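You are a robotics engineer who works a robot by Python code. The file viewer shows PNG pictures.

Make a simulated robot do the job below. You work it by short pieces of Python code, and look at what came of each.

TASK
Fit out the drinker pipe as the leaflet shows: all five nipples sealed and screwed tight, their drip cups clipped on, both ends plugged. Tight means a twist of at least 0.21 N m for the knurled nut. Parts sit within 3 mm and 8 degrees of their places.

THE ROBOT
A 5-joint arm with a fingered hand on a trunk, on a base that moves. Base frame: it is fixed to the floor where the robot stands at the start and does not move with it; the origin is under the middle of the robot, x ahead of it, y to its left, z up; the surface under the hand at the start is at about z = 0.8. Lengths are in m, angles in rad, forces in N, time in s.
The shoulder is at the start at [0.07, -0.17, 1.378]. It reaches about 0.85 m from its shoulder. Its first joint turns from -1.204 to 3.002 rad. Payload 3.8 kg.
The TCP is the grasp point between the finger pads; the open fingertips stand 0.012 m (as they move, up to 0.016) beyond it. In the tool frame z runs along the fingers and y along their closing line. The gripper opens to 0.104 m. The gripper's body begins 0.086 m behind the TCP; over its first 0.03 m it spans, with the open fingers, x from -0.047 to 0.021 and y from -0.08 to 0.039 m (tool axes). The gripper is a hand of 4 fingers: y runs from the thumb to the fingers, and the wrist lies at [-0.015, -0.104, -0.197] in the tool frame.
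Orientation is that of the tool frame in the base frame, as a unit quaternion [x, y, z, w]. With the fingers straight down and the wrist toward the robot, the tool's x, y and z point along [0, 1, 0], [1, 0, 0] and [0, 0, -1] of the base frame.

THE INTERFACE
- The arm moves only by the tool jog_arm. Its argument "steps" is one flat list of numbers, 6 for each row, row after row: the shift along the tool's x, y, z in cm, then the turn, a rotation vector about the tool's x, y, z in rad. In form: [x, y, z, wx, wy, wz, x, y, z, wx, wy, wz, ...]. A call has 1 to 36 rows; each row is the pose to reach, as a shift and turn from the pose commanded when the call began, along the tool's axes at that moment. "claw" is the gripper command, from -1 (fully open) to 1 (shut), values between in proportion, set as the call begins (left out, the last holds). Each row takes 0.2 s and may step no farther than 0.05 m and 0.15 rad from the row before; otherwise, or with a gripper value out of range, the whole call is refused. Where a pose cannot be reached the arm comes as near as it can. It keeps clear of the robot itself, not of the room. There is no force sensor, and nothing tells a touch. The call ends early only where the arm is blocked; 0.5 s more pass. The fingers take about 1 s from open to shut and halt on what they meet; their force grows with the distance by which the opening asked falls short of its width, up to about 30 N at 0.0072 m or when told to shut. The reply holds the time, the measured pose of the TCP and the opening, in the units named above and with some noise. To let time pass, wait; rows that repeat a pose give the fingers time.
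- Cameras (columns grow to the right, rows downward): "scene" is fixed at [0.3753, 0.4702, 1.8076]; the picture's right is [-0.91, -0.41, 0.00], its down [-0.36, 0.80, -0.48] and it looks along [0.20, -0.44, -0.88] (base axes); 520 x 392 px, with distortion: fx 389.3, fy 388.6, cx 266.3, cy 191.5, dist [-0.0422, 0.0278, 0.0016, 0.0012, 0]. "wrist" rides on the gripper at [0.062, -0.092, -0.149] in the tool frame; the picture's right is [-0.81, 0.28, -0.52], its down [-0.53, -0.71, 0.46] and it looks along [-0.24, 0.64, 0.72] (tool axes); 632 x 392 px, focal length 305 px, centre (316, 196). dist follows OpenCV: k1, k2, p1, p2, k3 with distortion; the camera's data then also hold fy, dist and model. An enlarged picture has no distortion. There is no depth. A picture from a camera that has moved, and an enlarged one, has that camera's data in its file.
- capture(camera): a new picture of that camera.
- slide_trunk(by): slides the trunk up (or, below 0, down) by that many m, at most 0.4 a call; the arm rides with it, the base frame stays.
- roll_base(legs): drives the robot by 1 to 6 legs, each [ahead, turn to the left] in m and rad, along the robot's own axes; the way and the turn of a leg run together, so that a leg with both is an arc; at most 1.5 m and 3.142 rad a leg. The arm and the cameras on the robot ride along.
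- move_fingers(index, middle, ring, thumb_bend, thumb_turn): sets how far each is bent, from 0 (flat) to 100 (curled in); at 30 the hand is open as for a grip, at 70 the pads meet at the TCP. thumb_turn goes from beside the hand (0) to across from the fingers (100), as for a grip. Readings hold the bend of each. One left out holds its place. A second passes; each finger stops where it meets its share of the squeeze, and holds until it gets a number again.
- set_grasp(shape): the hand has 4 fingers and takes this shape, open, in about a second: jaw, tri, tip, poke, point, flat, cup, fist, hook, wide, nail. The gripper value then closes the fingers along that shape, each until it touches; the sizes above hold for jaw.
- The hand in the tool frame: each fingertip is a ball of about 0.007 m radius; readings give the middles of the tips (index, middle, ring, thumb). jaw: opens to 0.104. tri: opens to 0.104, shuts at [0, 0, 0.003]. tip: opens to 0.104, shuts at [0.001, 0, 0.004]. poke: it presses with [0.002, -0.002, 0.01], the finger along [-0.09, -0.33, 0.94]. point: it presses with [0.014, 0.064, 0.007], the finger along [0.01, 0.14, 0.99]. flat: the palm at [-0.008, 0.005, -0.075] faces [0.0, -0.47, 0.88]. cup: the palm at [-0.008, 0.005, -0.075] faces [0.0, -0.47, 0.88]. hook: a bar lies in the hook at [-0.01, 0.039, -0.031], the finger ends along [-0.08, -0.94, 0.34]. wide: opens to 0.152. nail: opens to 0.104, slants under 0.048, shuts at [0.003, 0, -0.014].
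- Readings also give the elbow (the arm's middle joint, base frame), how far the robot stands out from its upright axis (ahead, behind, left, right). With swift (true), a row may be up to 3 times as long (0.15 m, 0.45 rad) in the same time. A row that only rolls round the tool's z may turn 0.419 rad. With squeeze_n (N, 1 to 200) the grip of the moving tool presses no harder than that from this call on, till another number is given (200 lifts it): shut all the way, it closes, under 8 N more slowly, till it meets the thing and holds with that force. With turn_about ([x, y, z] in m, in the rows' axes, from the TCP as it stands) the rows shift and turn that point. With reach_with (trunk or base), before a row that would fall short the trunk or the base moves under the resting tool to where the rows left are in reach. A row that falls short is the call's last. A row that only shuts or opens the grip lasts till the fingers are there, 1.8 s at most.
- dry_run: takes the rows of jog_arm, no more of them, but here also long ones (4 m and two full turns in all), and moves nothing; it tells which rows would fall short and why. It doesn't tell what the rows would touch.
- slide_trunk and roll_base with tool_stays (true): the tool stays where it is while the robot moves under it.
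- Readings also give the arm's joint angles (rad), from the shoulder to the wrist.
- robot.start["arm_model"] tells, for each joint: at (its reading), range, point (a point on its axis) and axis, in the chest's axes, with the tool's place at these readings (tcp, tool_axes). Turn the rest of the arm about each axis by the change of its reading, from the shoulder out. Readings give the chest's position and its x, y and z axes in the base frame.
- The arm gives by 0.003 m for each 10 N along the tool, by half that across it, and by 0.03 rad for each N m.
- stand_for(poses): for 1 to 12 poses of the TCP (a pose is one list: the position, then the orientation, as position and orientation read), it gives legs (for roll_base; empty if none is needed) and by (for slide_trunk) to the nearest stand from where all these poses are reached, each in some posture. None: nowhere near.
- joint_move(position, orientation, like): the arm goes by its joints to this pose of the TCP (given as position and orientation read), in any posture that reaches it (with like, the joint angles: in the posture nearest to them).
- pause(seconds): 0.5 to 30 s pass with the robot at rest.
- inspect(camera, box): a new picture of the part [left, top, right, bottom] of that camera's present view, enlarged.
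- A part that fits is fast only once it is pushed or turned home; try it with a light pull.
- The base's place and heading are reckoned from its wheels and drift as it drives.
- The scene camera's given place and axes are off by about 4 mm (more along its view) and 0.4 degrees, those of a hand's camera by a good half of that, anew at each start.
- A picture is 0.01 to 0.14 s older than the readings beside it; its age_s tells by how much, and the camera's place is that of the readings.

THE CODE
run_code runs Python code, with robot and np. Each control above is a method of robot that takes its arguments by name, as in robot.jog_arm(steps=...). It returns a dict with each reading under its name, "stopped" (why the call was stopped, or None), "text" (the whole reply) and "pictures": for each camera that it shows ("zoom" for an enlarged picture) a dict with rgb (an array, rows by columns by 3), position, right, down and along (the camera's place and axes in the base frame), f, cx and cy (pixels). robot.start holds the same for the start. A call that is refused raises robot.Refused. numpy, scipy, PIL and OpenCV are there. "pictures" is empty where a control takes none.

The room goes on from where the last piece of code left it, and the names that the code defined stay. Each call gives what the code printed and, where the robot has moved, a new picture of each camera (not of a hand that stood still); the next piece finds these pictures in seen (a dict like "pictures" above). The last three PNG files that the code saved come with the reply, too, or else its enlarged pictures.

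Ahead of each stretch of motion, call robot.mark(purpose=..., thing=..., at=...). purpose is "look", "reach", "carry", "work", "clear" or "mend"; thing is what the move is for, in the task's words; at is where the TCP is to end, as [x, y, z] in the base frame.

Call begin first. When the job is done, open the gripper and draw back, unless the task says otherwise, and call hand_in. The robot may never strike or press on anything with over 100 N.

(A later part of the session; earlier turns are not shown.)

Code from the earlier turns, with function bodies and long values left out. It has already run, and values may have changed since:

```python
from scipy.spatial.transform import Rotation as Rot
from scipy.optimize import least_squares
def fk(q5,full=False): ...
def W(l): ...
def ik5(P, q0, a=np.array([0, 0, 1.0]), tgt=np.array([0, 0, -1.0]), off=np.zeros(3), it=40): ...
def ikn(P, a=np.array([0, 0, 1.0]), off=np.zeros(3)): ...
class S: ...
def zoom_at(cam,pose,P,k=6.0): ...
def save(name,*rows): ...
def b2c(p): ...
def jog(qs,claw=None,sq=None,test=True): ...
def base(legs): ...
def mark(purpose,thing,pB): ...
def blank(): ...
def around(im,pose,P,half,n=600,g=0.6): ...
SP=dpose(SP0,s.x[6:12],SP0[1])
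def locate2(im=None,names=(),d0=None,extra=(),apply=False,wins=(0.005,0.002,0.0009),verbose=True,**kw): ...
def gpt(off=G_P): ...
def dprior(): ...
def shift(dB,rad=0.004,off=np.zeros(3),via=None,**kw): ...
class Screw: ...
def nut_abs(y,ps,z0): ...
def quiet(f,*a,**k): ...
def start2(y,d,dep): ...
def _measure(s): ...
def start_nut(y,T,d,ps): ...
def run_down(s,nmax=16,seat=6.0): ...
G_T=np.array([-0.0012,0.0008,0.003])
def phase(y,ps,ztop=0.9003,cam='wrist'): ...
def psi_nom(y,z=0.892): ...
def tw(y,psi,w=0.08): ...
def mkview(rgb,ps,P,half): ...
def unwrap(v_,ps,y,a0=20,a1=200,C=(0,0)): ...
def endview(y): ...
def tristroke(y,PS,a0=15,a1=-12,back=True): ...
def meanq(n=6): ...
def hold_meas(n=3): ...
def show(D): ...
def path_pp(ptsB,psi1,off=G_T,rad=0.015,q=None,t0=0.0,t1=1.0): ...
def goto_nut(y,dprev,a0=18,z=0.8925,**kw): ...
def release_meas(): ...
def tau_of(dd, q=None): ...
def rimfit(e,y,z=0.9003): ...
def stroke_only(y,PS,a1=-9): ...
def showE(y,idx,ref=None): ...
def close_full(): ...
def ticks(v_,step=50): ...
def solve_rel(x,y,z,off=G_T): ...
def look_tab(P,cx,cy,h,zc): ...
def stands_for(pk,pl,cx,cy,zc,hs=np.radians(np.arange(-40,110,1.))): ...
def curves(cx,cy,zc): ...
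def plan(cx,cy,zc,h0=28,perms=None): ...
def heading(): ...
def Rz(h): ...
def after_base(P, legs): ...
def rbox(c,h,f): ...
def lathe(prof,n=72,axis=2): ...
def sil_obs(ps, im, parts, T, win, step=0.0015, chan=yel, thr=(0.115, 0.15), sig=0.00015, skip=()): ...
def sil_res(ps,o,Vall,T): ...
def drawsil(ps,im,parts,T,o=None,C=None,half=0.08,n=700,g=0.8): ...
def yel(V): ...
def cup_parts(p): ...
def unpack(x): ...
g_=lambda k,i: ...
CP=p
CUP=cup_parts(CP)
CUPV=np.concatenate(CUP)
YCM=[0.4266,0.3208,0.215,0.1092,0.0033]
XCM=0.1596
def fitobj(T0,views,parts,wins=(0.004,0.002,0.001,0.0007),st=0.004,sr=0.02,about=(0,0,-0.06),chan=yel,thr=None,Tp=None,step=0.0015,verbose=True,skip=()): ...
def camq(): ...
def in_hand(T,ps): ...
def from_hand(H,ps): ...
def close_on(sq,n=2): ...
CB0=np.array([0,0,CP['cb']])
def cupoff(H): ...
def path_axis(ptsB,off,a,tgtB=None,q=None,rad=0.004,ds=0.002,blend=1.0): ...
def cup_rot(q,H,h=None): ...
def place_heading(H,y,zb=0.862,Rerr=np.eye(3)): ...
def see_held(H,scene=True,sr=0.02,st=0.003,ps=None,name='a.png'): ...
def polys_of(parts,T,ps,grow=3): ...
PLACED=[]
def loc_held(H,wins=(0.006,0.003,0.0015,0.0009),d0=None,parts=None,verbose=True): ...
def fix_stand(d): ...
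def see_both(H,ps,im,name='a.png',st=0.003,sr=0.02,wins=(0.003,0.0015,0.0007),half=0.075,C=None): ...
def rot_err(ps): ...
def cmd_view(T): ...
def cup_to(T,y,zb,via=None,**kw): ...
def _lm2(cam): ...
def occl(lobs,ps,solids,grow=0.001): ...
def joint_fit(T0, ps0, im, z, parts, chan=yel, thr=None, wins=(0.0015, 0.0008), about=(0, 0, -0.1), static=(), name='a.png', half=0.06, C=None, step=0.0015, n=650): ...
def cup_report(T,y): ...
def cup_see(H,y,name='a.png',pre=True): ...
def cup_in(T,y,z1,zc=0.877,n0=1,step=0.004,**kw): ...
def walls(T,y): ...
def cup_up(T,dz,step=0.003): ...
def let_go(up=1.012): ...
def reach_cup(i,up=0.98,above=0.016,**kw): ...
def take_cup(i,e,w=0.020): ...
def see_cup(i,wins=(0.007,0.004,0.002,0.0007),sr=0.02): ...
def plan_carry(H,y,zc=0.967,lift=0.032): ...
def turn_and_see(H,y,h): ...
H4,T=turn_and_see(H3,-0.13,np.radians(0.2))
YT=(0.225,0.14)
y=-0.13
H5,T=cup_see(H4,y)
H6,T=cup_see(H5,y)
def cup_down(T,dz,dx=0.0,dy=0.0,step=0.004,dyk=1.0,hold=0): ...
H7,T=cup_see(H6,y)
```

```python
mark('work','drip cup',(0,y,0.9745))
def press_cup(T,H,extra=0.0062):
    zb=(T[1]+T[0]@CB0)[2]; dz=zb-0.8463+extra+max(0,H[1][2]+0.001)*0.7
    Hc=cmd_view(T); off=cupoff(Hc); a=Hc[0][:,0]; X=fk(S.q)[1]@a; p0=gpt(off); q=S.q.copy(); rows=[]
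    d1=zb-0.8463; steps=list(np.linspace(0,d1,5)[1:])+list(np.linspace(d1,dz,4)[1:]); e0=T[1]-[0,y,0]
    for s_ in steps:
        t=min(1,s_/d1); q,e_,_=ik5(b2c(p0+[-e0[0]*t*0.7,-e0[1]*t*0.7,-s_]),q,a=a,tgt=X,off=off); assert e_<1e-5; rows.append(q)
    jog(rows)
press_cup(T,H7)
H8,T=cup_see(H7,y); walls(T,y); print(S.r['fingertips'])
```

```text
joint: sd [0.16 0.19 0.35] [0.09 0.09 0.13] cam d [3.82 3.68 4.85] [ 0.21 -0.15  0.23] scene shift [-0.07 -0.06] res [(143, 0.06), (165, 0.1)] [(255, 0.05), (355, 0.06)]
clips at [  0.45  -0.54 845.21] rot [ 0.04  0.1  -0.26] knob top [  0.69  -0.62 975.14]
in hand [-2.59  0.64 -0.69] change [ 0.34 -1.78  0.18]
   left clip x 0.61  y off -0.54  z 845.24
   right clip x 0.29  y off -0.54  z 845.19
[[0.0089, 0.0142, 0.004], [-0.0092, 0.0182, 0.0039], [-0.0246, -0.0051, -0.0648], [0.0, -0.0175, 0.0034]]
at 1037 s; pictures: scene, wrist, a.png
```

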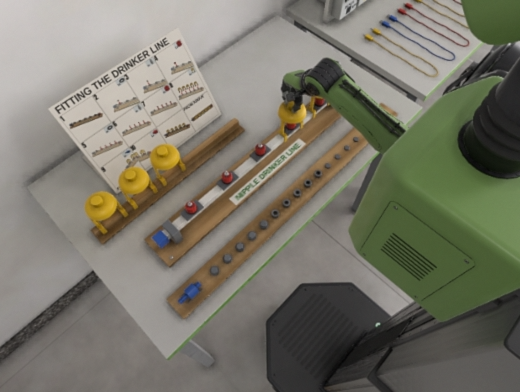

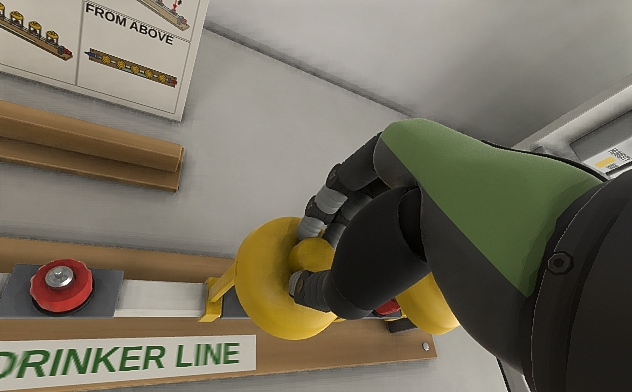

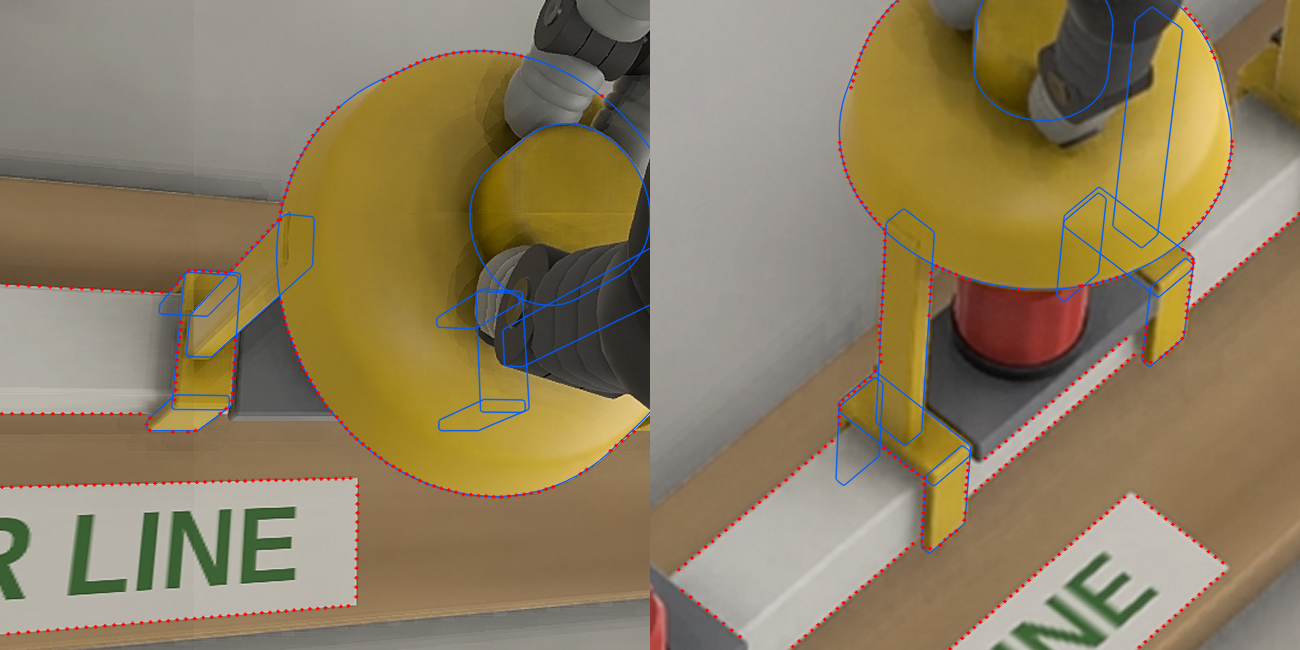

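```python
cup_up(T,0.0066)
H9,T=cup_see(H8,y); walls(T,y); print('prior',np.round(dprior()[:3]*1e3,1))
out=[]
for yy in (-0.13,-0.26):
    z=zoom_at('scene',SP,(0,yy+0.02,0.875),k=6); out.append(around(z,SP,(0,yy+0.036,0.868),0.022,550,0.7)['rgb'])
save('b.png',out)
```

```text
joint: sd [0.16 0.17 0.34] [0.1  0.09 0.15] cam d [ 3.17  3.83 -0.3 ] [0.3  0.09 0.1 ] scene shift [-0.08 -0.05] res [(132, 0.06), (163, 0.14)] [(255, 0.03), (355, 0.06)]
clips at [  0.2   -0.25 846.06] rot [-0.05 -0.01 -0.33] knob top [  0.17  -0.13 975.98]
in hand [-2.25  0.63 -0.06] change [-0.31  0.16 -0.07]
   left clip x 0.41  y off -0.25  z 846.02
   right clip x -0.00  y off -0.25  z 846.09
prior [3.1 2.5 0.7]
at 1038 s; pictures: scene, wrist, a.png, b.png
```

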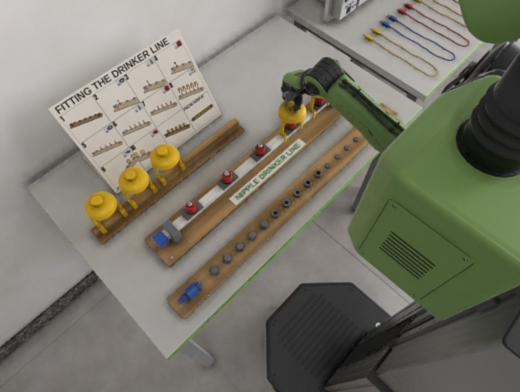

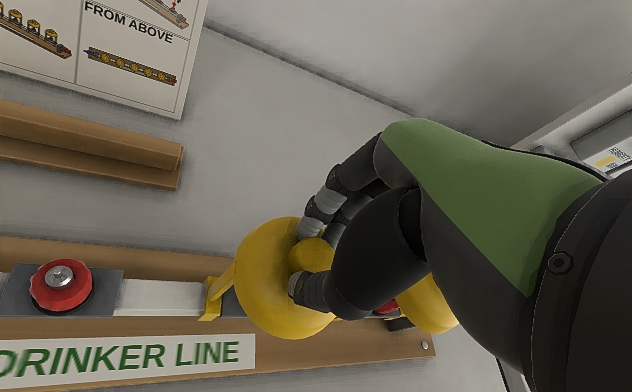

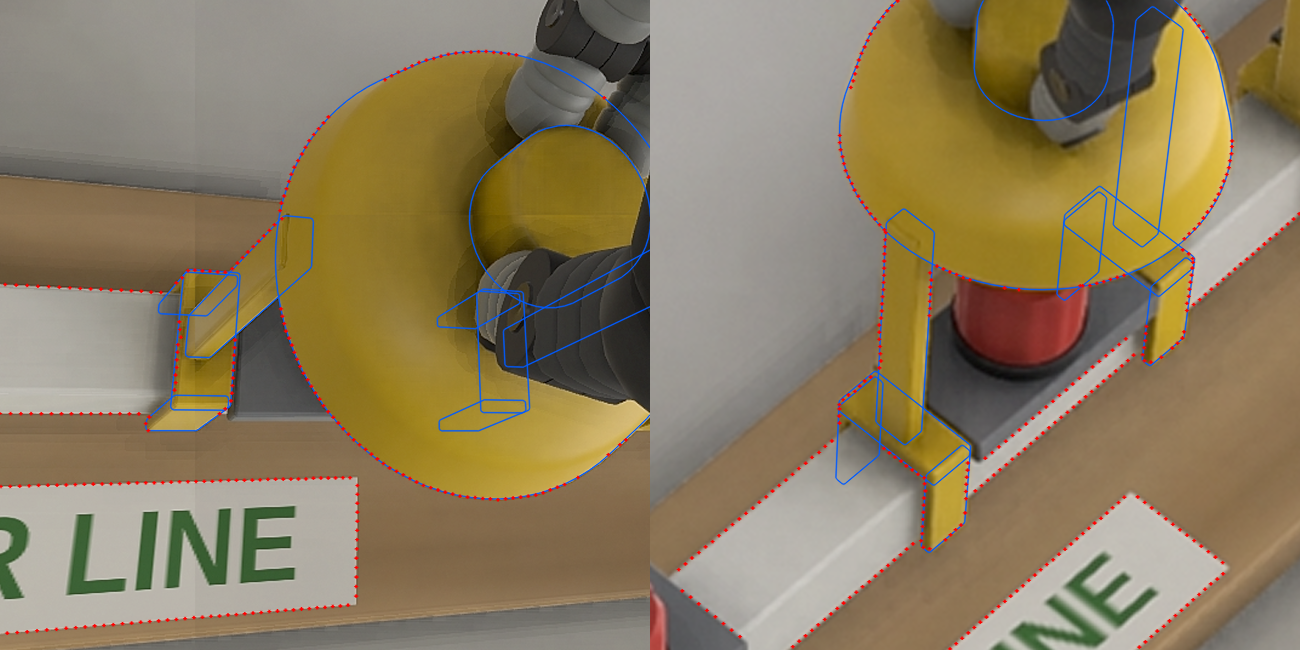

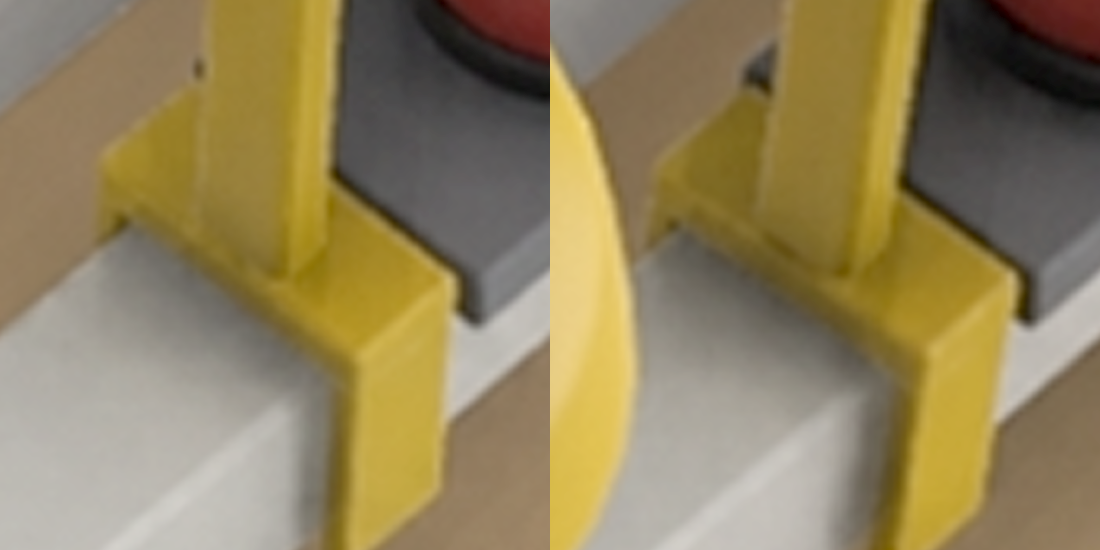

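```python
def cup_scene(y,z=None):
    z=z or zoom_at('scene',SP,(0,y+0.01,0.905),k=5)
    Va=CUPV; T=(np.eye(3),np.array([0,y,0.976]))
    for win in (0.003,0.001,0.0007):
        o=sil_obs(SP,z,CUP,T,win,thr=YT,sig=0.0003)
        mk=lambda x:(Rot.from_rotvec([x[2],0,0]).as_matrix(),np.array([0,y+x[0],0.976+x[1]]))
        x=least_squares(lambda x:sil_res(SP,o,Va,mk(x))/2e-4,[0,0,0],x_scale=1e-3,loss='cauchy').x; T=mk(x)
    return np.round(x[:2]*1e3,2).tolist(),round(float(np.degrees(x[2])),2),len(o['t'])
print('before',cup_scene(y)); p_before=np.array(S.r['position'])
cup_up(T,0.0015)
print('after',cup_scene(y),'cup5',cup_scene(-0.26),'hand rose',np.round((np.array(S.r['position'])-p_before)*1e3,1),'prior',np.round(dprior()[:3]*1e3,1)); blank()
```

```text
before ([-0.13, 0.1], 0.12, 147)
after ([-0.19, 0.04], 0.15, 155) cup5 ([-0.63, -1.0], -0.04, 93) hand rose [-1.2 -0.2  0.7] prior [ 2.6  1.9 -1. ]
at 1039 s; pictures: scene, wrist
```

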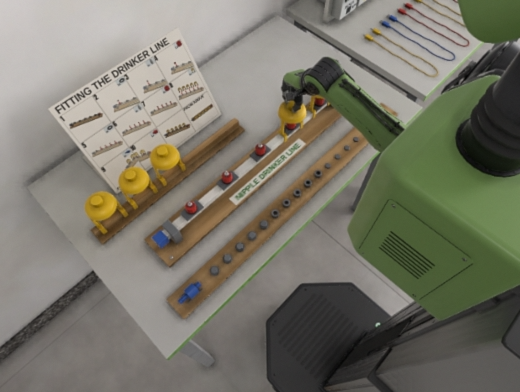

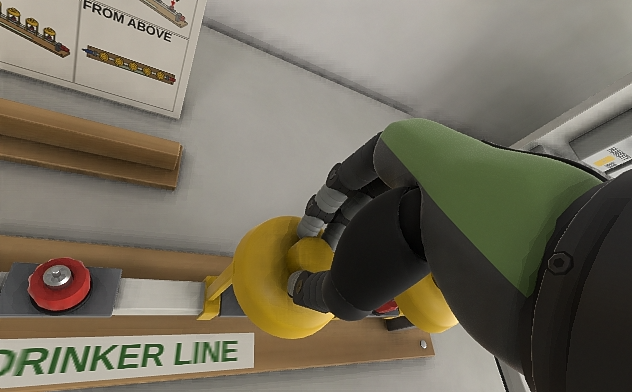

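```python
PLACED.append((np.eye(3),np.array([0,-0.13,0.976])))
def options(i,y,hs):
    for hh in hs:
        q,e_,yw=ikn(Rz(-np.radians(hh))@(np.array([XCM,YCM[i],0.9418])-S.CB[1]),off=G_T); R=Rz(np.radians(hh))@fk(q)[1]
        try: hp,qp,sl=place_heading((R.T,np.array([0,0,-0.0])),y); print(hh,np.round(q,2),round(hh+np.degrees(yw),1),'place',round(np.degrees(hp),1),np.round(qp,2),round(sl,2))
        except AssertionError as ex: print(hh,np.round(q,2),round(hh+np.degrees(yw),1),'none')
options(2,0.0,(45,48,51,54)); options(1,0.13,(50,54,58,61)); options(0,0.26,(52,56,60,63))
```

```text
45 [ 0.22  0.47  1.4  -1.17  0.82] -1.9 place 6.2 [ 0.06  0.1   1.92 -1.34  0.17] -0.7
48 [ 0.17  0.52  1.42 -1.21  0.96] -6.2 place 12.2 [-0.01  0.24  1.98 -1.36  0.4 ] -0.75
51 [ 0.14  0.57  1.43 -1.27  1.1 ] -11.6 place 18.9 [-0.1   0.39  2.03 -1.39  0.68] -0.85
54 [ 0.11  0.62  1.43 -1.34  1.26] -18.9 place 25.7 [-0.2   0.55  2.07 -1.45  1.01] -1.59
50 [ 0.33  0.4   1.28 -1.09  0.66] 10.5 place 24.9 [-0.04  0.19  2.02 -1.36  0.32] -0.66
54 [ 0.27  0.47  1.31 -1.14  0.82] 5.7 place 31.7 [-0.13  0.35  2.08 -1.38  0.6 ] -0.77
58 [ 0.22  0.54  1.33 -1.2   1.  ] -0.4 place 38.8 [-0.24  0.52  2.12 -1.42  0.93] -0.95
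61 [ 0.19  0.59  1.34 -1.26  1.14] -6.4 place 43.6 [-0.32  0.63  2.15 -1.48  1.18] -1.42
52 [ 0.54  0.29  1.   -0.95  0.42] 23.6 place 39.2 [-0.01  0.2   1.98 -1.36  0.34] -0.7
56 [ 0.48  0.36  1.06 -0.99  0.55] 19.9 place 44.2 [-0.07  0.32  2.02 -1.37  0.54] -0.75
60 [ 0.42  0.44  1.1  -1.04  0.69] 15.6 place 49.3 [-0.15  0.43  2.06 -1.4   0.77] -0.87
63 [ 0.38  0.49  1.13 -1.08  0.81] 11.8 place 53.0 [-0.2   0.52  2.08 -1.43  0.94] -1.13
at 1039 s; pictures: none, as the robot has not moved
```

```python
let_go()
mark('reach','drip cup',(XCM,YCM[2],0.942)); base([(0,np.radians(48)-heading())]); print(gpt(G_T))
reach_cup(2); T,e=see_cup(2); print(gpt(G_T),np.round(dprior()[:3]*1e3,1))
```

```text
width 0.0435 bend [53.0, 53.0, 95.0, 54.0, 100.0] tips [[0.0092, 0.0287, 0.0042], [-0.0088, 0.0286, 0.0041], [-0.0254, -0.007, -0.0555], [0.0008, -0.0301, 0.0024]]
stand [-0.514   0.1411  1.4399] heading 0.8385294201389379
[0.0347 0.3317 1.012 ]
margin 0.45 yaw -7.8 elbow 1.46
fit at [159.8 214.6 946.2] rot [-0.14  0.13 -0.18] sd [0.14 0.07 0.22] [0.1  0.17 0.4 ] [(163, 0.06)]
to go [ -0.5  -5.3 -12.7]
[0.1596 0.215  0.9553] [0.7 4.9 0.6]
at 1046 s; pictures: scene, wrist, a.png
```

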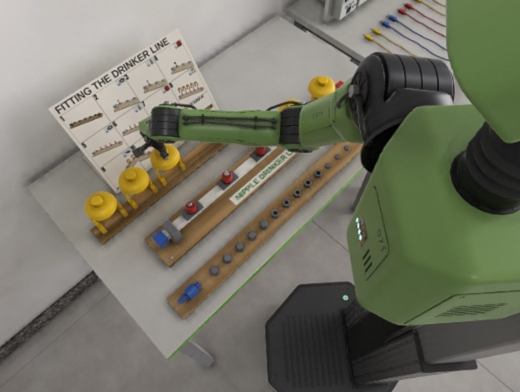

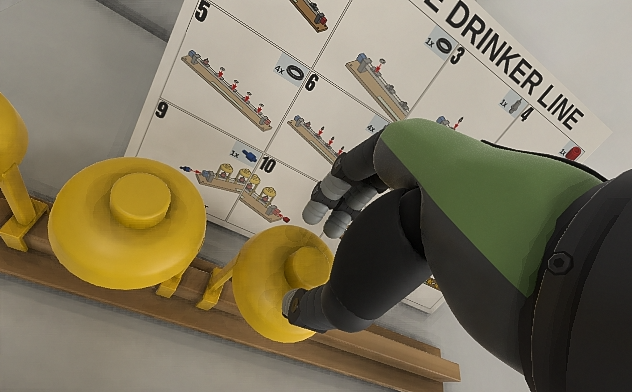

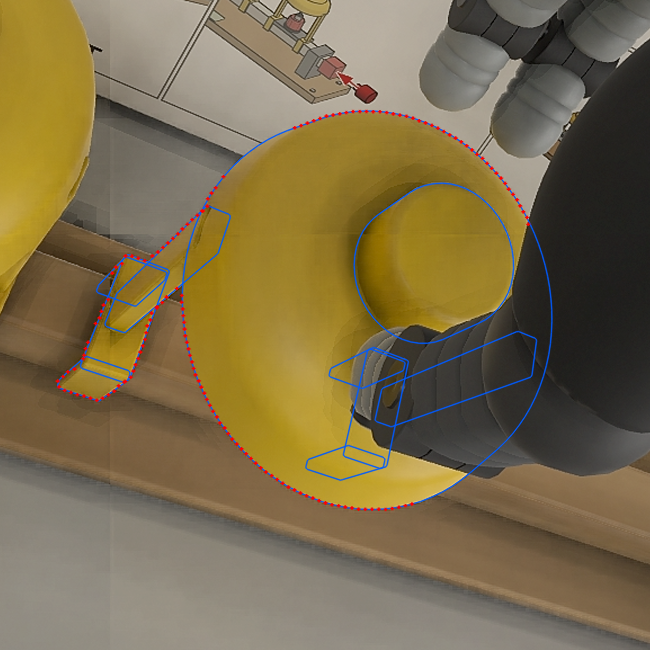

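```python
def take_cup(i,e):
    e=np.array(e); e[2]=0.5*(e[2]-0.0008)+0.5*(0.9418-gpt(G_T)[2])
    jog(shift(e,via=[(e[0],e[1],e[2]*0.45)],rad=0.003,off=G_T,v=0.008,v0=0.005,v1=0.003)); close_on(10)
    T,e=see_cup(i,wins=(0.004,0.002,0.0007)); H=in_hand(T,S.ps); print('in hand',np.round(H[1]*1e3,1)); return T,H
T,H0=take_cup(2,e)
rows=plan_carry(H0,0.0); print(len(rows))
```

```text
shut [64.0, 62.0, 98.0, 62.0, 100.0] [[0.0081, 0.0156, 0.0038], [-0.0083, 0.0168, 0.0035], [-0.0252, -0.0074, -0.0582], [-0.0007, -0.0187, 0.0028]]
fit at [160.1 214.3 947. ] rot [ 0.07  0.02 -1.41] sd [0.13 0.07 0.27] [0.1  0.19 0.45] [(144, 0.06)]
to go [-0.9 -0.6 -0.3]
in hand [-1.9 -0.   0.3]
heading 11.94 q [-0.    0.22  1.98 -1.36  0.38] margin 0.38
lean at rail top [-1.91 -0.15 -1.45]
carry to [-0.016  0.33   0.967]
0.18 1.51
19
at 1049 s; pictures: scene, wrist, a.png
```

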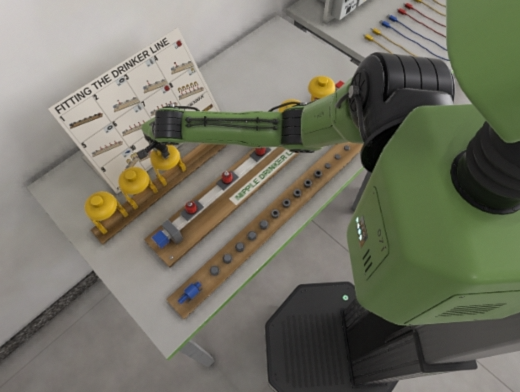

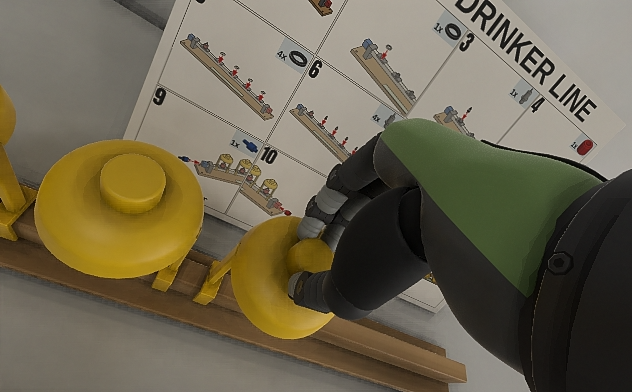

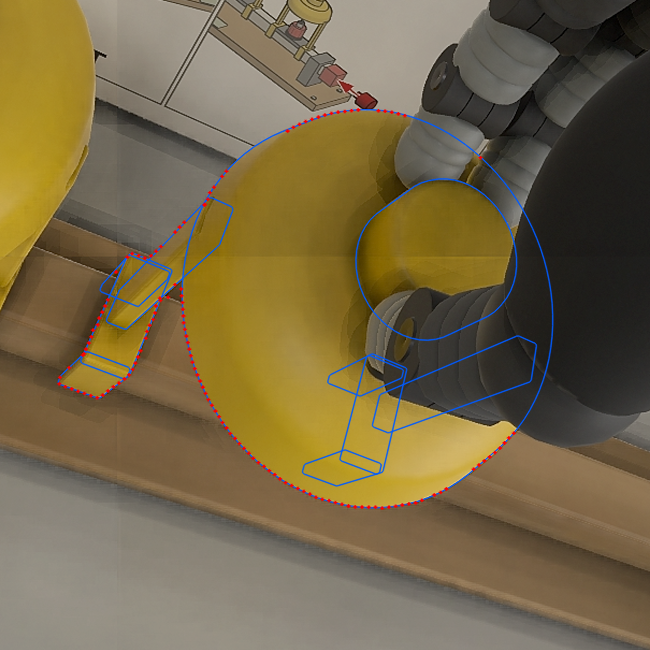

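```python
y=0.0; mark('carry','drip cup',(0,y,0.976))
jog(rows)
H1,T=see_held(H0); print(S.r['fingertips'])
hs_=np.degrees([place_heading(H_,y)[0] for H_ in (H0,H1,in_hand(S.Ts,S.ps))]); print(hs_)
```

```text
fit at [ -14.8  333.8 1099.1] rot [ 1.02  0.4  31.41] sd [0.13 0.1  0.27] [0.15 0.15 0.41] [(142, 0.06)]
in hand [-1.88 -0.03  0.51] change [0.39 0.6  0.37] clip shift [ 1.34 -0.9   0.24]
fit at [ -14.5  333.6 1098.6] rot [ 1.13  0.4  31.63] sd [0.54 0.14 1.03] [0.07 0.08 0.11] [(160, 0.05)]
[[0.0086, 0.015, 0.0044], [-0.009, 0.0175, 0.0043], [-0.0249, -0.0038, -0.0655], [-0.0007, -0.0187, 0.0028]]
[11.9438 12.9985 13.572 ]
at 1054 s; pictures: scene, wrist, a.png
```

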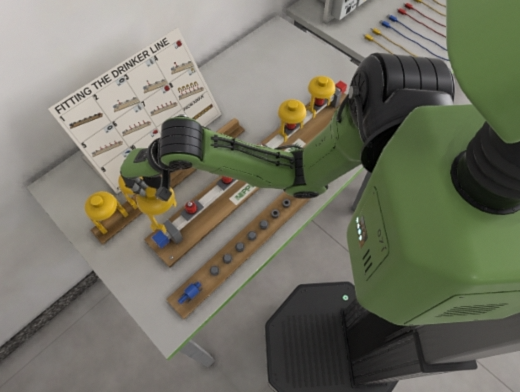

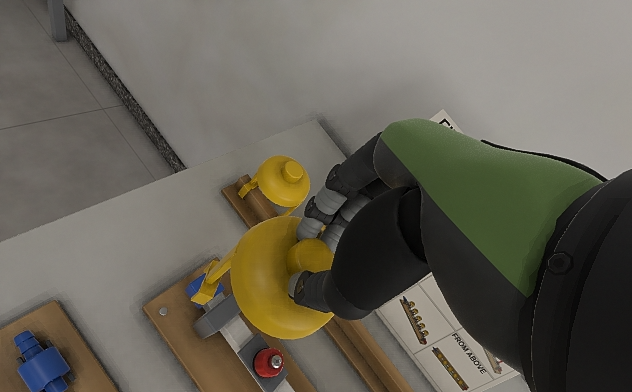

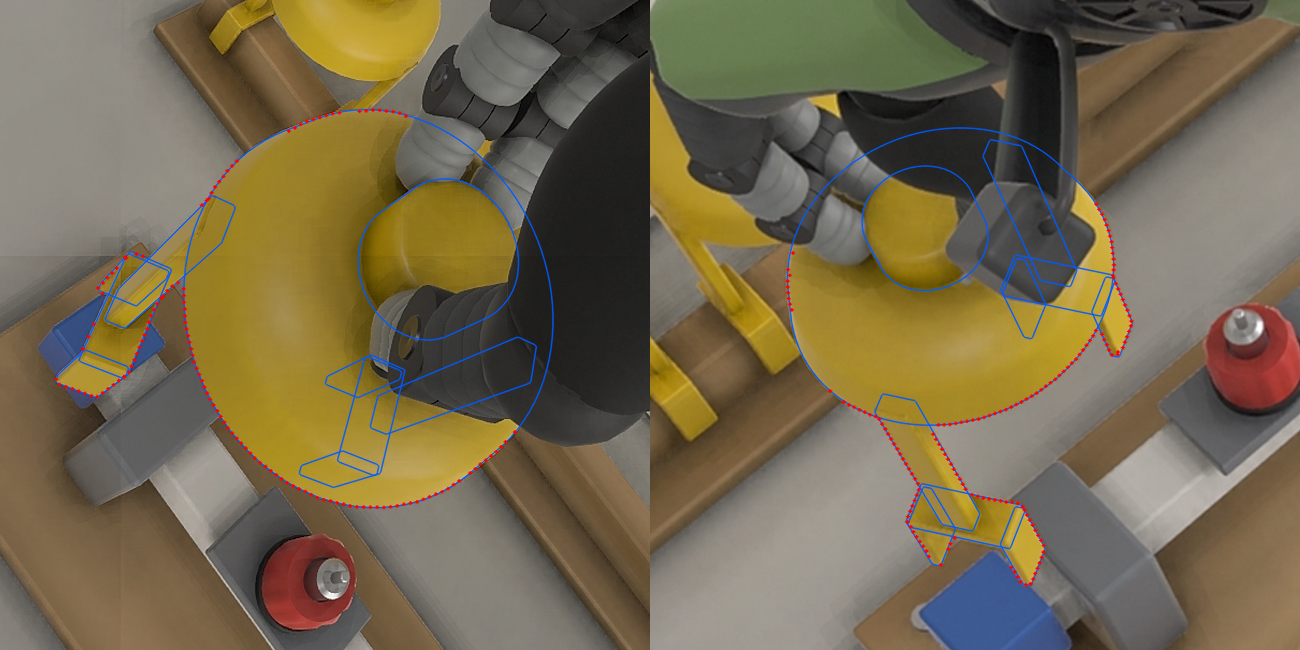

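```python
imD=S.im; dD,psD=locate2(im=imD,d0=dprior(),extra=polys_of(CUP,T,S.ps,4),wins=(0.006,0.003,0.0015,0.0009)); zD=zoom_at('wrist',psD,(-0.15,0.39,0.825),k=5)
H2,T=turn_and_see(H1,y,np.radians(14.3))
```

```text
locate2 dt [1.12 3.82 2.33] rot [ 0.5   0.05 -0.06] sd [0.56 0.54 0.85]
    pipe_nb:-0.02(42) pipe_ft:0.07(8) pipe_ft:0.03(4) pl_ft:-0.42(3) pl_nb:-0.00(24) pl_endt:0.05(6) pl_endb:0.06(8) {}
stand [-0.514   0.1413  1.4399] heading 0.2457173436520416
locate2 dt [1.29 1.91 1.68] rot [ 0.45 -0.31 -0.17] sd [0.45 0.44 0.43]
    pipe_nb:0.08(90) pipe_ft:-0.17(30) pipe_ft:-0.14(30) pl_ft:-0.16(6) pl_nb:-0.66(26) pl_endt:-0.05(8) pl_ft:-0.23(5) pl_nb:-0.64(27) pl_endt:-0.00(8) pl_nb:-0.60(9) lab_n:0.20(84) lab_f:-0.19(79) lab_l:0.01(13) pl_endb:0.09(8) pl_endt:-0.19(4) {}
fit at [   7.5   21.3 1096.8] rot [ 1.12 -0.04 -2.53] sd [0.14 0.12 0.24] [0.06 0.06 0.09] [(115, 0.38), (240, 0.11)]
   wrist clips at [  5.98  23.74 968.26] rot [ 1.06  0.22 -3.15]
   scene clips at [  7.    24.45 967.97] rot [ 1.19  0.04 -2.47]
   both clips at [  7.61  23.81 966.94] rot [ 1.12 -0.04 -2.53]
in hand [-1.83  1.24  2.01] change [-0.05  0.04 -0.25] clip shift [0.14 1.39 1.5 ]
stand [-0.5145  0.1421  1.4399] 13.9
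yaw at the pipe if upright [ 0.   -0.   -0.52]
at 1056 s; pictures: scene, wrist, a.png
```

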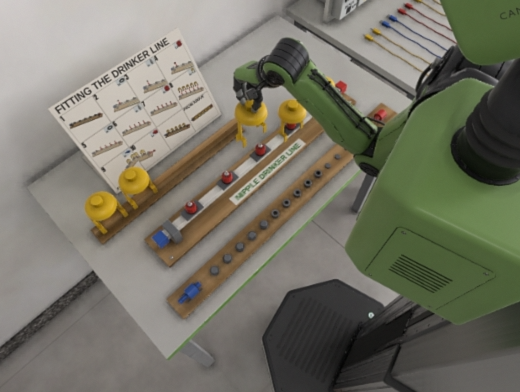

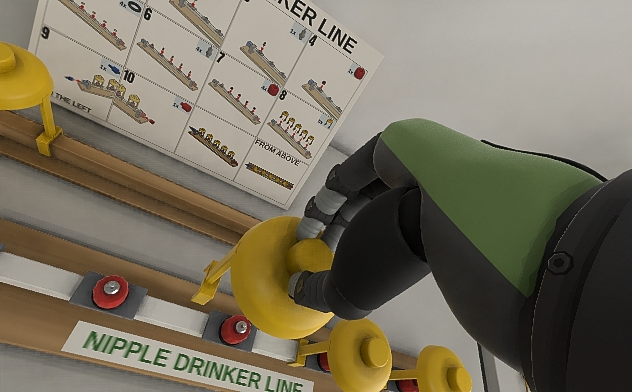

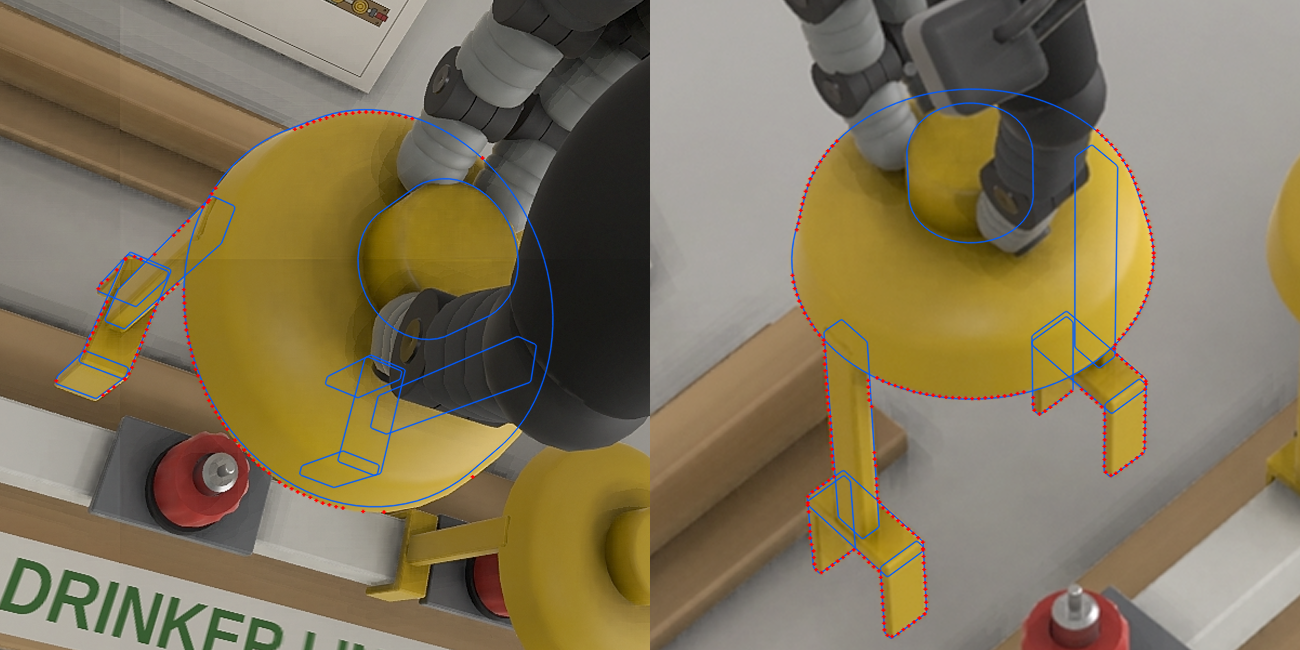

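```python
Hc=cup_to(T,y,0.8795,via=[(0,y,0.935)],v=0.03,vend=(0.006,0.006))
H3,T=cup_see(H1,y); walls(T,y)
```

```text
end rot [-0.69 -0.    0.  ]
joint: sd [0.17 0.14 0.3 ] [0.08 0.08 0.17] cam d [3.01 2.77 0.96] [ 0.33 -0.41  0.2 ] scene shift [ 0.01 -0.07] res [(148, 0.08), (203, 0.13)] [(491, 0.05), (523, 0.05)]
clips at [ -0.01  -0.55 880.11] rot [-0.86 -0.08  0.85] knob top [  -0.21    1.41 1010.02]
in hand [-2.09  0.13  0.78] change [-0.03  0.   -0.91]
   left clip x -0.54  y off -0.55  z 879.57
   right clip x 0.53  y off -0.54  z 880.65
at 1058 s; pictures: scene, wrist, a.png
```

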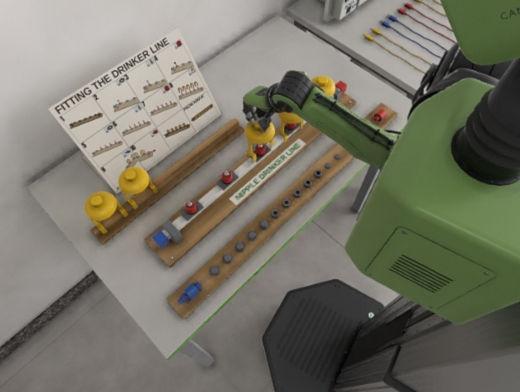

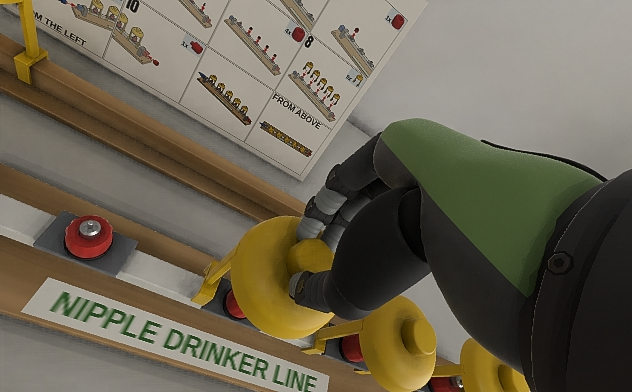

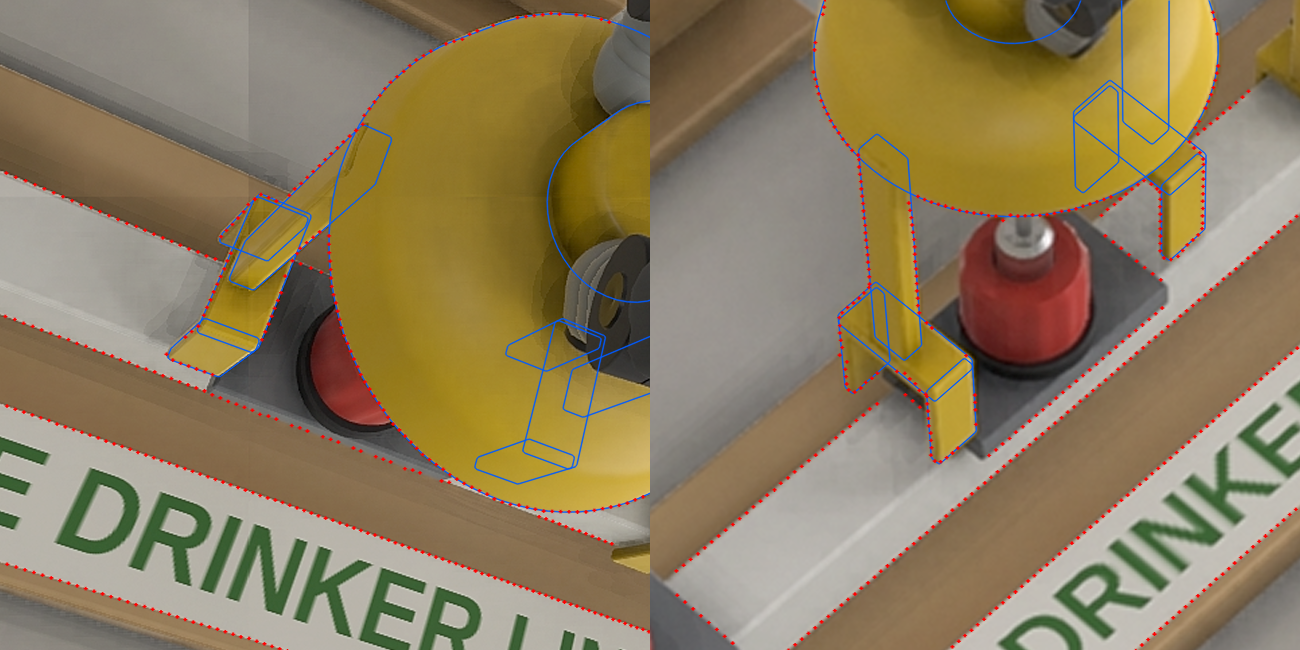

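```python
cup_in(T,y,0.8717,zc=0.8775,n0=1,step=0.003)
H4,T=cup_see(H3,y); walls(T,y)
```

```text
end rot [-0.21  0.    0.  ] 3 rows
joint: sd [0.15 0.13 0.29] [0.08 0.08 0.15] cam d [3.57 2.64 0.79] [ 0.42 -0.46  0.04] scene shift [ 0.04 -0.09] res [(148, 0.05), (193, 0.12)] [(475, 0.05), (507, 0.05)]
clips at [  0.61   0.09 871.69] rot [-0.18 -0.06 -0.11] knob top [   0.47    0.5  1001.61]
in hand [-2.    0.07  0.58] change [-0.03 -0.06 -0.05]
   left clip x 0.68  y off 0.09  z 871.58
   right clip x 0.55  y off 0.09  z 871.81
at 1059 s; pictures: scene, wrist, a.png
```

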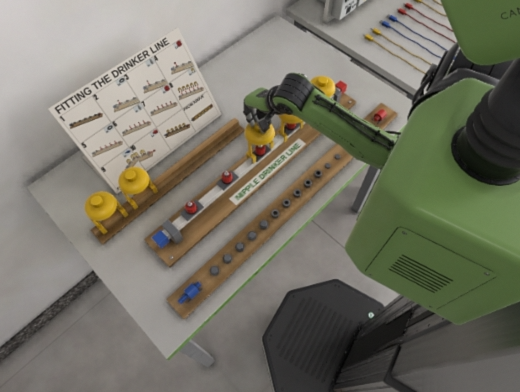

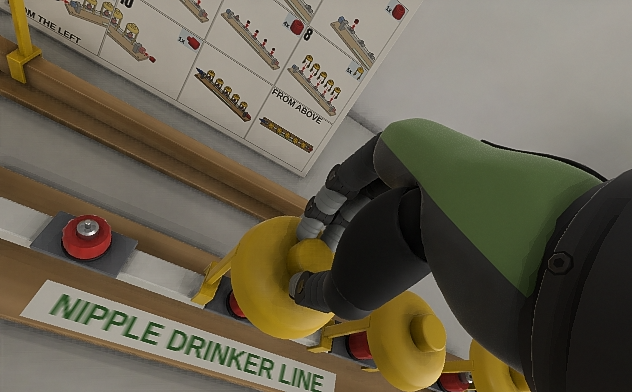

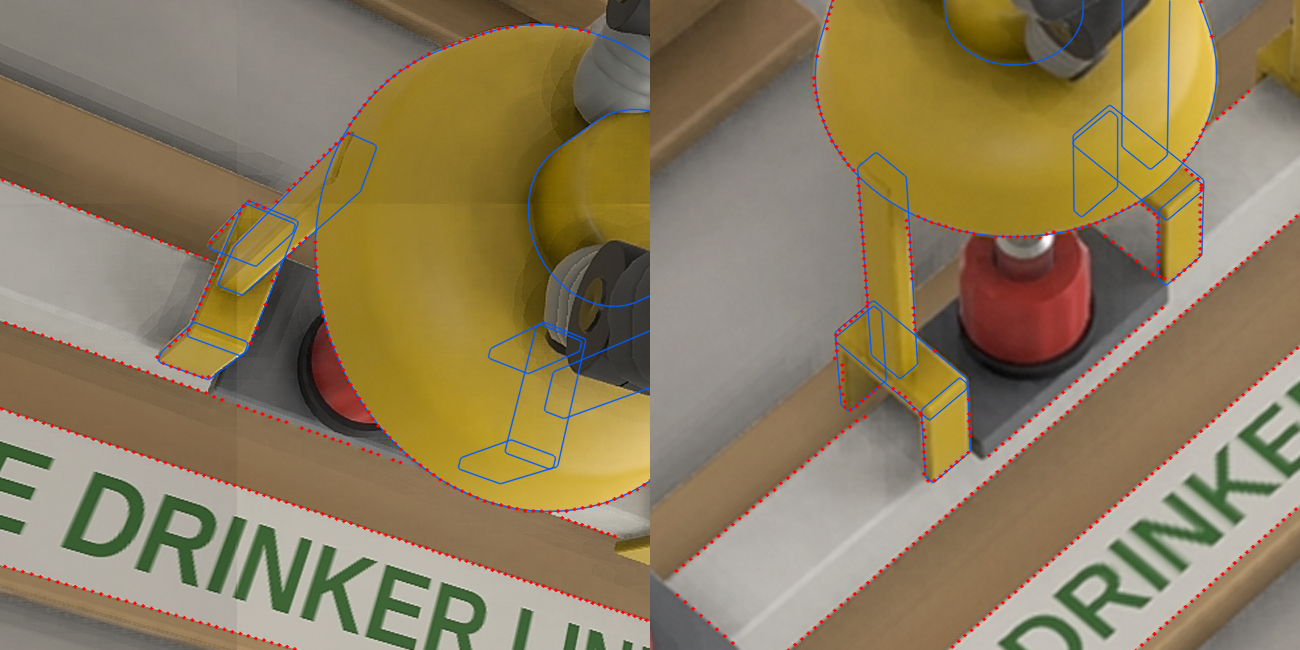

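```python
def enter_and_press(T,H,y):
    b=T[1]+T[0]@CB0; z0=S.dl[2]
    cup_down(T,b[2]-0.8665,dx=-b[0],dy=-(b[1]-y),step=0.003)
    H2,T2=cup_see(H,y); walls(T2,y); zs_=[(T2[1]+T2[0]@np.array([0,s*0.036,CP['cb']]))[2] for s in (1,-1)]
    if max(zs_)>0.8688: print('NOT IN'); return H2,T2,False
    mark('work','drip cup',(0,y,0.9745)); press_cup(T2,H2); H3,T3=cup_see(H2,y); walls(T3,y); print('scene',cup_scene(y),'prior',np.round(dprior()[:3]*1e3,1)); return H3,T3,True
zfree=dprior()[2]; print('free',zfree)
H5,T,ok=enter_and_press(T,H4,y)
```

```text
free 0.0015137923188646152
joint: sd [0.15 0.13 0.3 ] [0.08 0.08 0.15] cam d [3.16 2.74 1.14] [ 0.37 -0.35  0.13] scene shift [ 0.03 -0.08] res [(148, 0.06), (189, 0.12)] [(470, 0.06), (500, 0.06)]
clips at [  0.15  -0.88 867.02] rot [-0.41 -0.39 -0.61] knob top [ -0.74   0.04 996.93]
in hand [-2.18 -0.09  0.42] change [-0.46 -0.26  0.6 ]
   left clip x 0.53  y off -0.89  z 866.76
   right clip x -0.24  y off -0.88  z 867.27
joint: sd [0.15 0.13 0.28] [0.08 0.09 0.17] cam d [3.39 4.71 7.16] [ 0.31 -0.73  0.21] scene shift [ 0.   -0.05] res [(157, 0.07), (170, 0.12)] [(514, 0.05), (469, 0.06)]
clips at [  0.04  -0.09 846.51] rot [-0.14 -0.1  -0.48] knob top [ -0.18   0.22 976.43]
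in hand [-2.4  -0.24 -1.  ] change [ 0.63 -0.45 -0.05]
   left clip x 0.34  y off -0.09  z 846.43
   right clip x -0.27  y off -0.09  z 846.60
scene ([-0.0, 0.12], 0.12, 155) prior [4.3 3.7 7. ]
at 1062 s; pictures: scene, wrist, a.png
```

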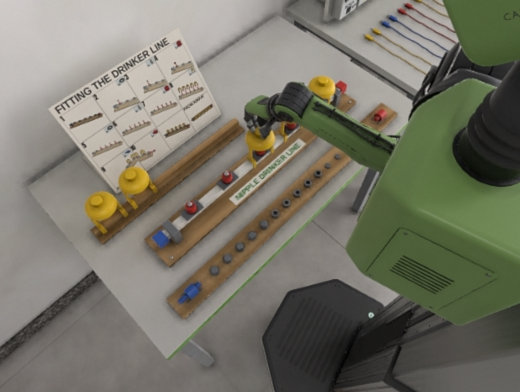

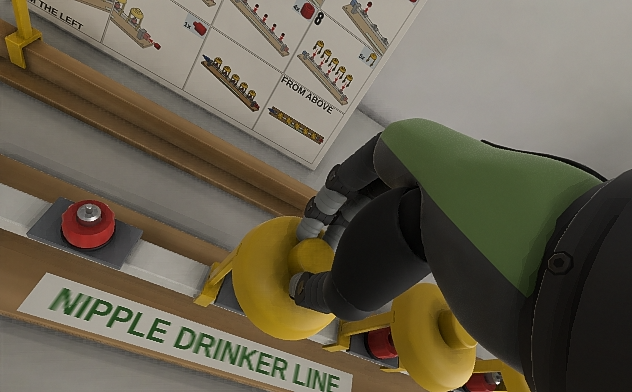

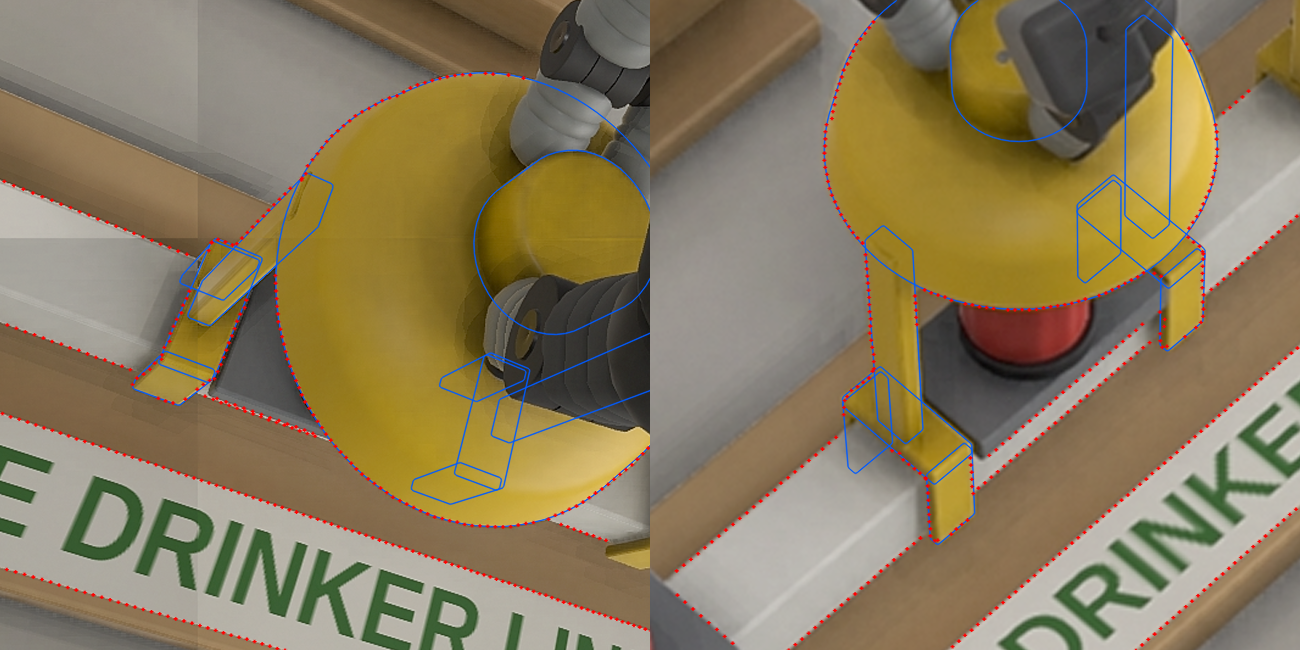

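```python
def pull_test(T,y,zfree):
    c0=cup_scene(y); cup_up(T,dprior()[2]-zfree+0.003); c1=cup_scene(y); give=dprior()[2]-zfree
    print('pull: cup',c0,'->',c1,'arm gives',round(give*1e3,1)); return abs(c1[0][1]-c0[0][1])<0.5 and give<-0.0008
ok=pull_test(T,y,zfree); print(ok); blank()
if ok:
    PLACED.append((np.eye(3),np.array([0,y,0.976]))); let_go()
    mark('reach','drip cup',(XCM,YCM[1],0.942)); base([(0,np.radians(54)-heading())]); print(gpt(G_T))
    reach_cup(1); T,e=see_cup(1); print(gpt(G_T),np.round(dprior()[:3]*1e3,1))
```

```text
pull: cup ([0.0, 0.1], 0.1, 154) -> ([-0.06, 0.06], 0.13, 159) arm gives -0.1
False
at 1062 s; pictures: scene, wrist
```

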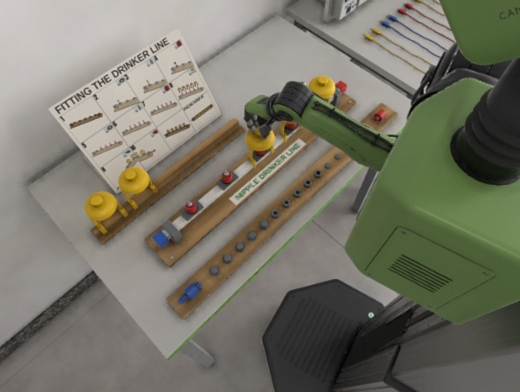

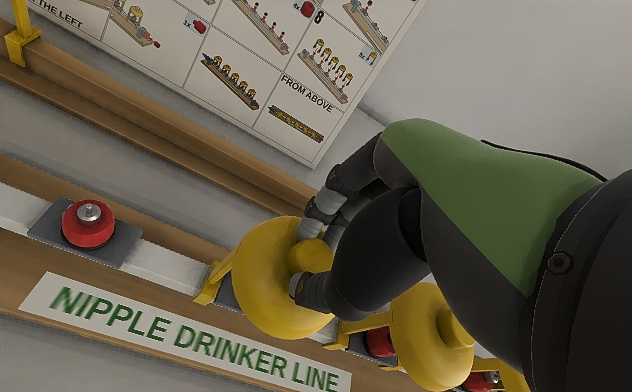

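```python
H6,T=cup_see(H5,y); print(np.round(dprior()[:3]*1e3,1),S.r['fingertips'],S.r['time'])
```

```text
joint: sd [0.14 0.13 0.27] [0.08 0.09 0.17] cam d [ 3.06  4.46 -0.23] [ 0.48 -0.35  0.09] scene shift [ 0.02 -0.06] res [(163, 0.05), (172, 0.12)] [(522, 0.06), (469, 0.06)]
clips at [ -0.11  -0.03 846.63] rot [-0.09 -0.08 -0.58] knob top [ -0.28   0.17 976.55]
in hand [-2.19 -0.04 -0.02] change [-0.34  0.2  -0.02]
[2.3 2.9 1.4] [[0.0092, 0.0149, 0.0041], [-0.0095, 0.0157, 0.0029], [-0.0249, -0.0038, -0.0655], [-0.0007, -0.0187, 0.0028]] 1062.4
at 1062 s; pictures: a.png
```

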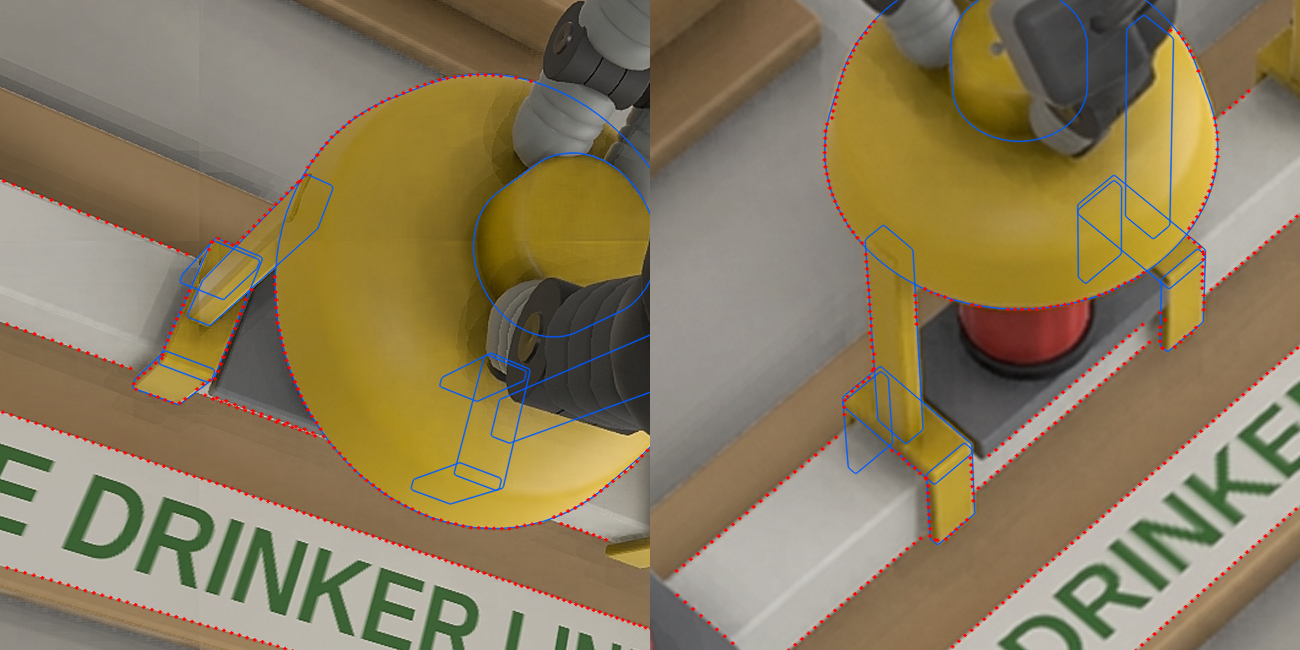

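```python
PLACED.append((np.eye(3),np.array([0,y,0.976]))); let_go()
mark('reach','drip cup',(XCM,YCM[1],0.942)); base([(0,np.radians(54)-heading())]); print(gpt(G_T))
reach_cup(1); T,e=see_cup(1); print(gpt(G_T),np.round(dprior()[:3]*1e3,1))
```

```text
width 0.0435 bend [53.0, 53.0, 96.0, 53.0, 100.0] tips [[0.0091, 0.0296, 0.0046], [-0.0083, 0.0287, 0.0037], [-0.0248, -0.0065, -0.056], [-0.0005, -0.0304, 0.0031]]
stand [-0.5144  0.1418  1.4399] heading 0.9578649015575886
[-0.0324  0.3678  1.012 ]
margin 0.45 yaw 3.0 elbow 1.36
fit at [159.4 318.3 945.1] rot [-0.23  0.1  -0.16] sd [0.09 0.06 0.21] [0.09 0.08 0.18] [(151, 0.07)]
to go [ -0.2  -4.3 -12.5]
[0.1596 0.3208 0.9553] [-0.   1.7 -0.7]
at 1069 s; pictures: scene, wrist, a.png
```

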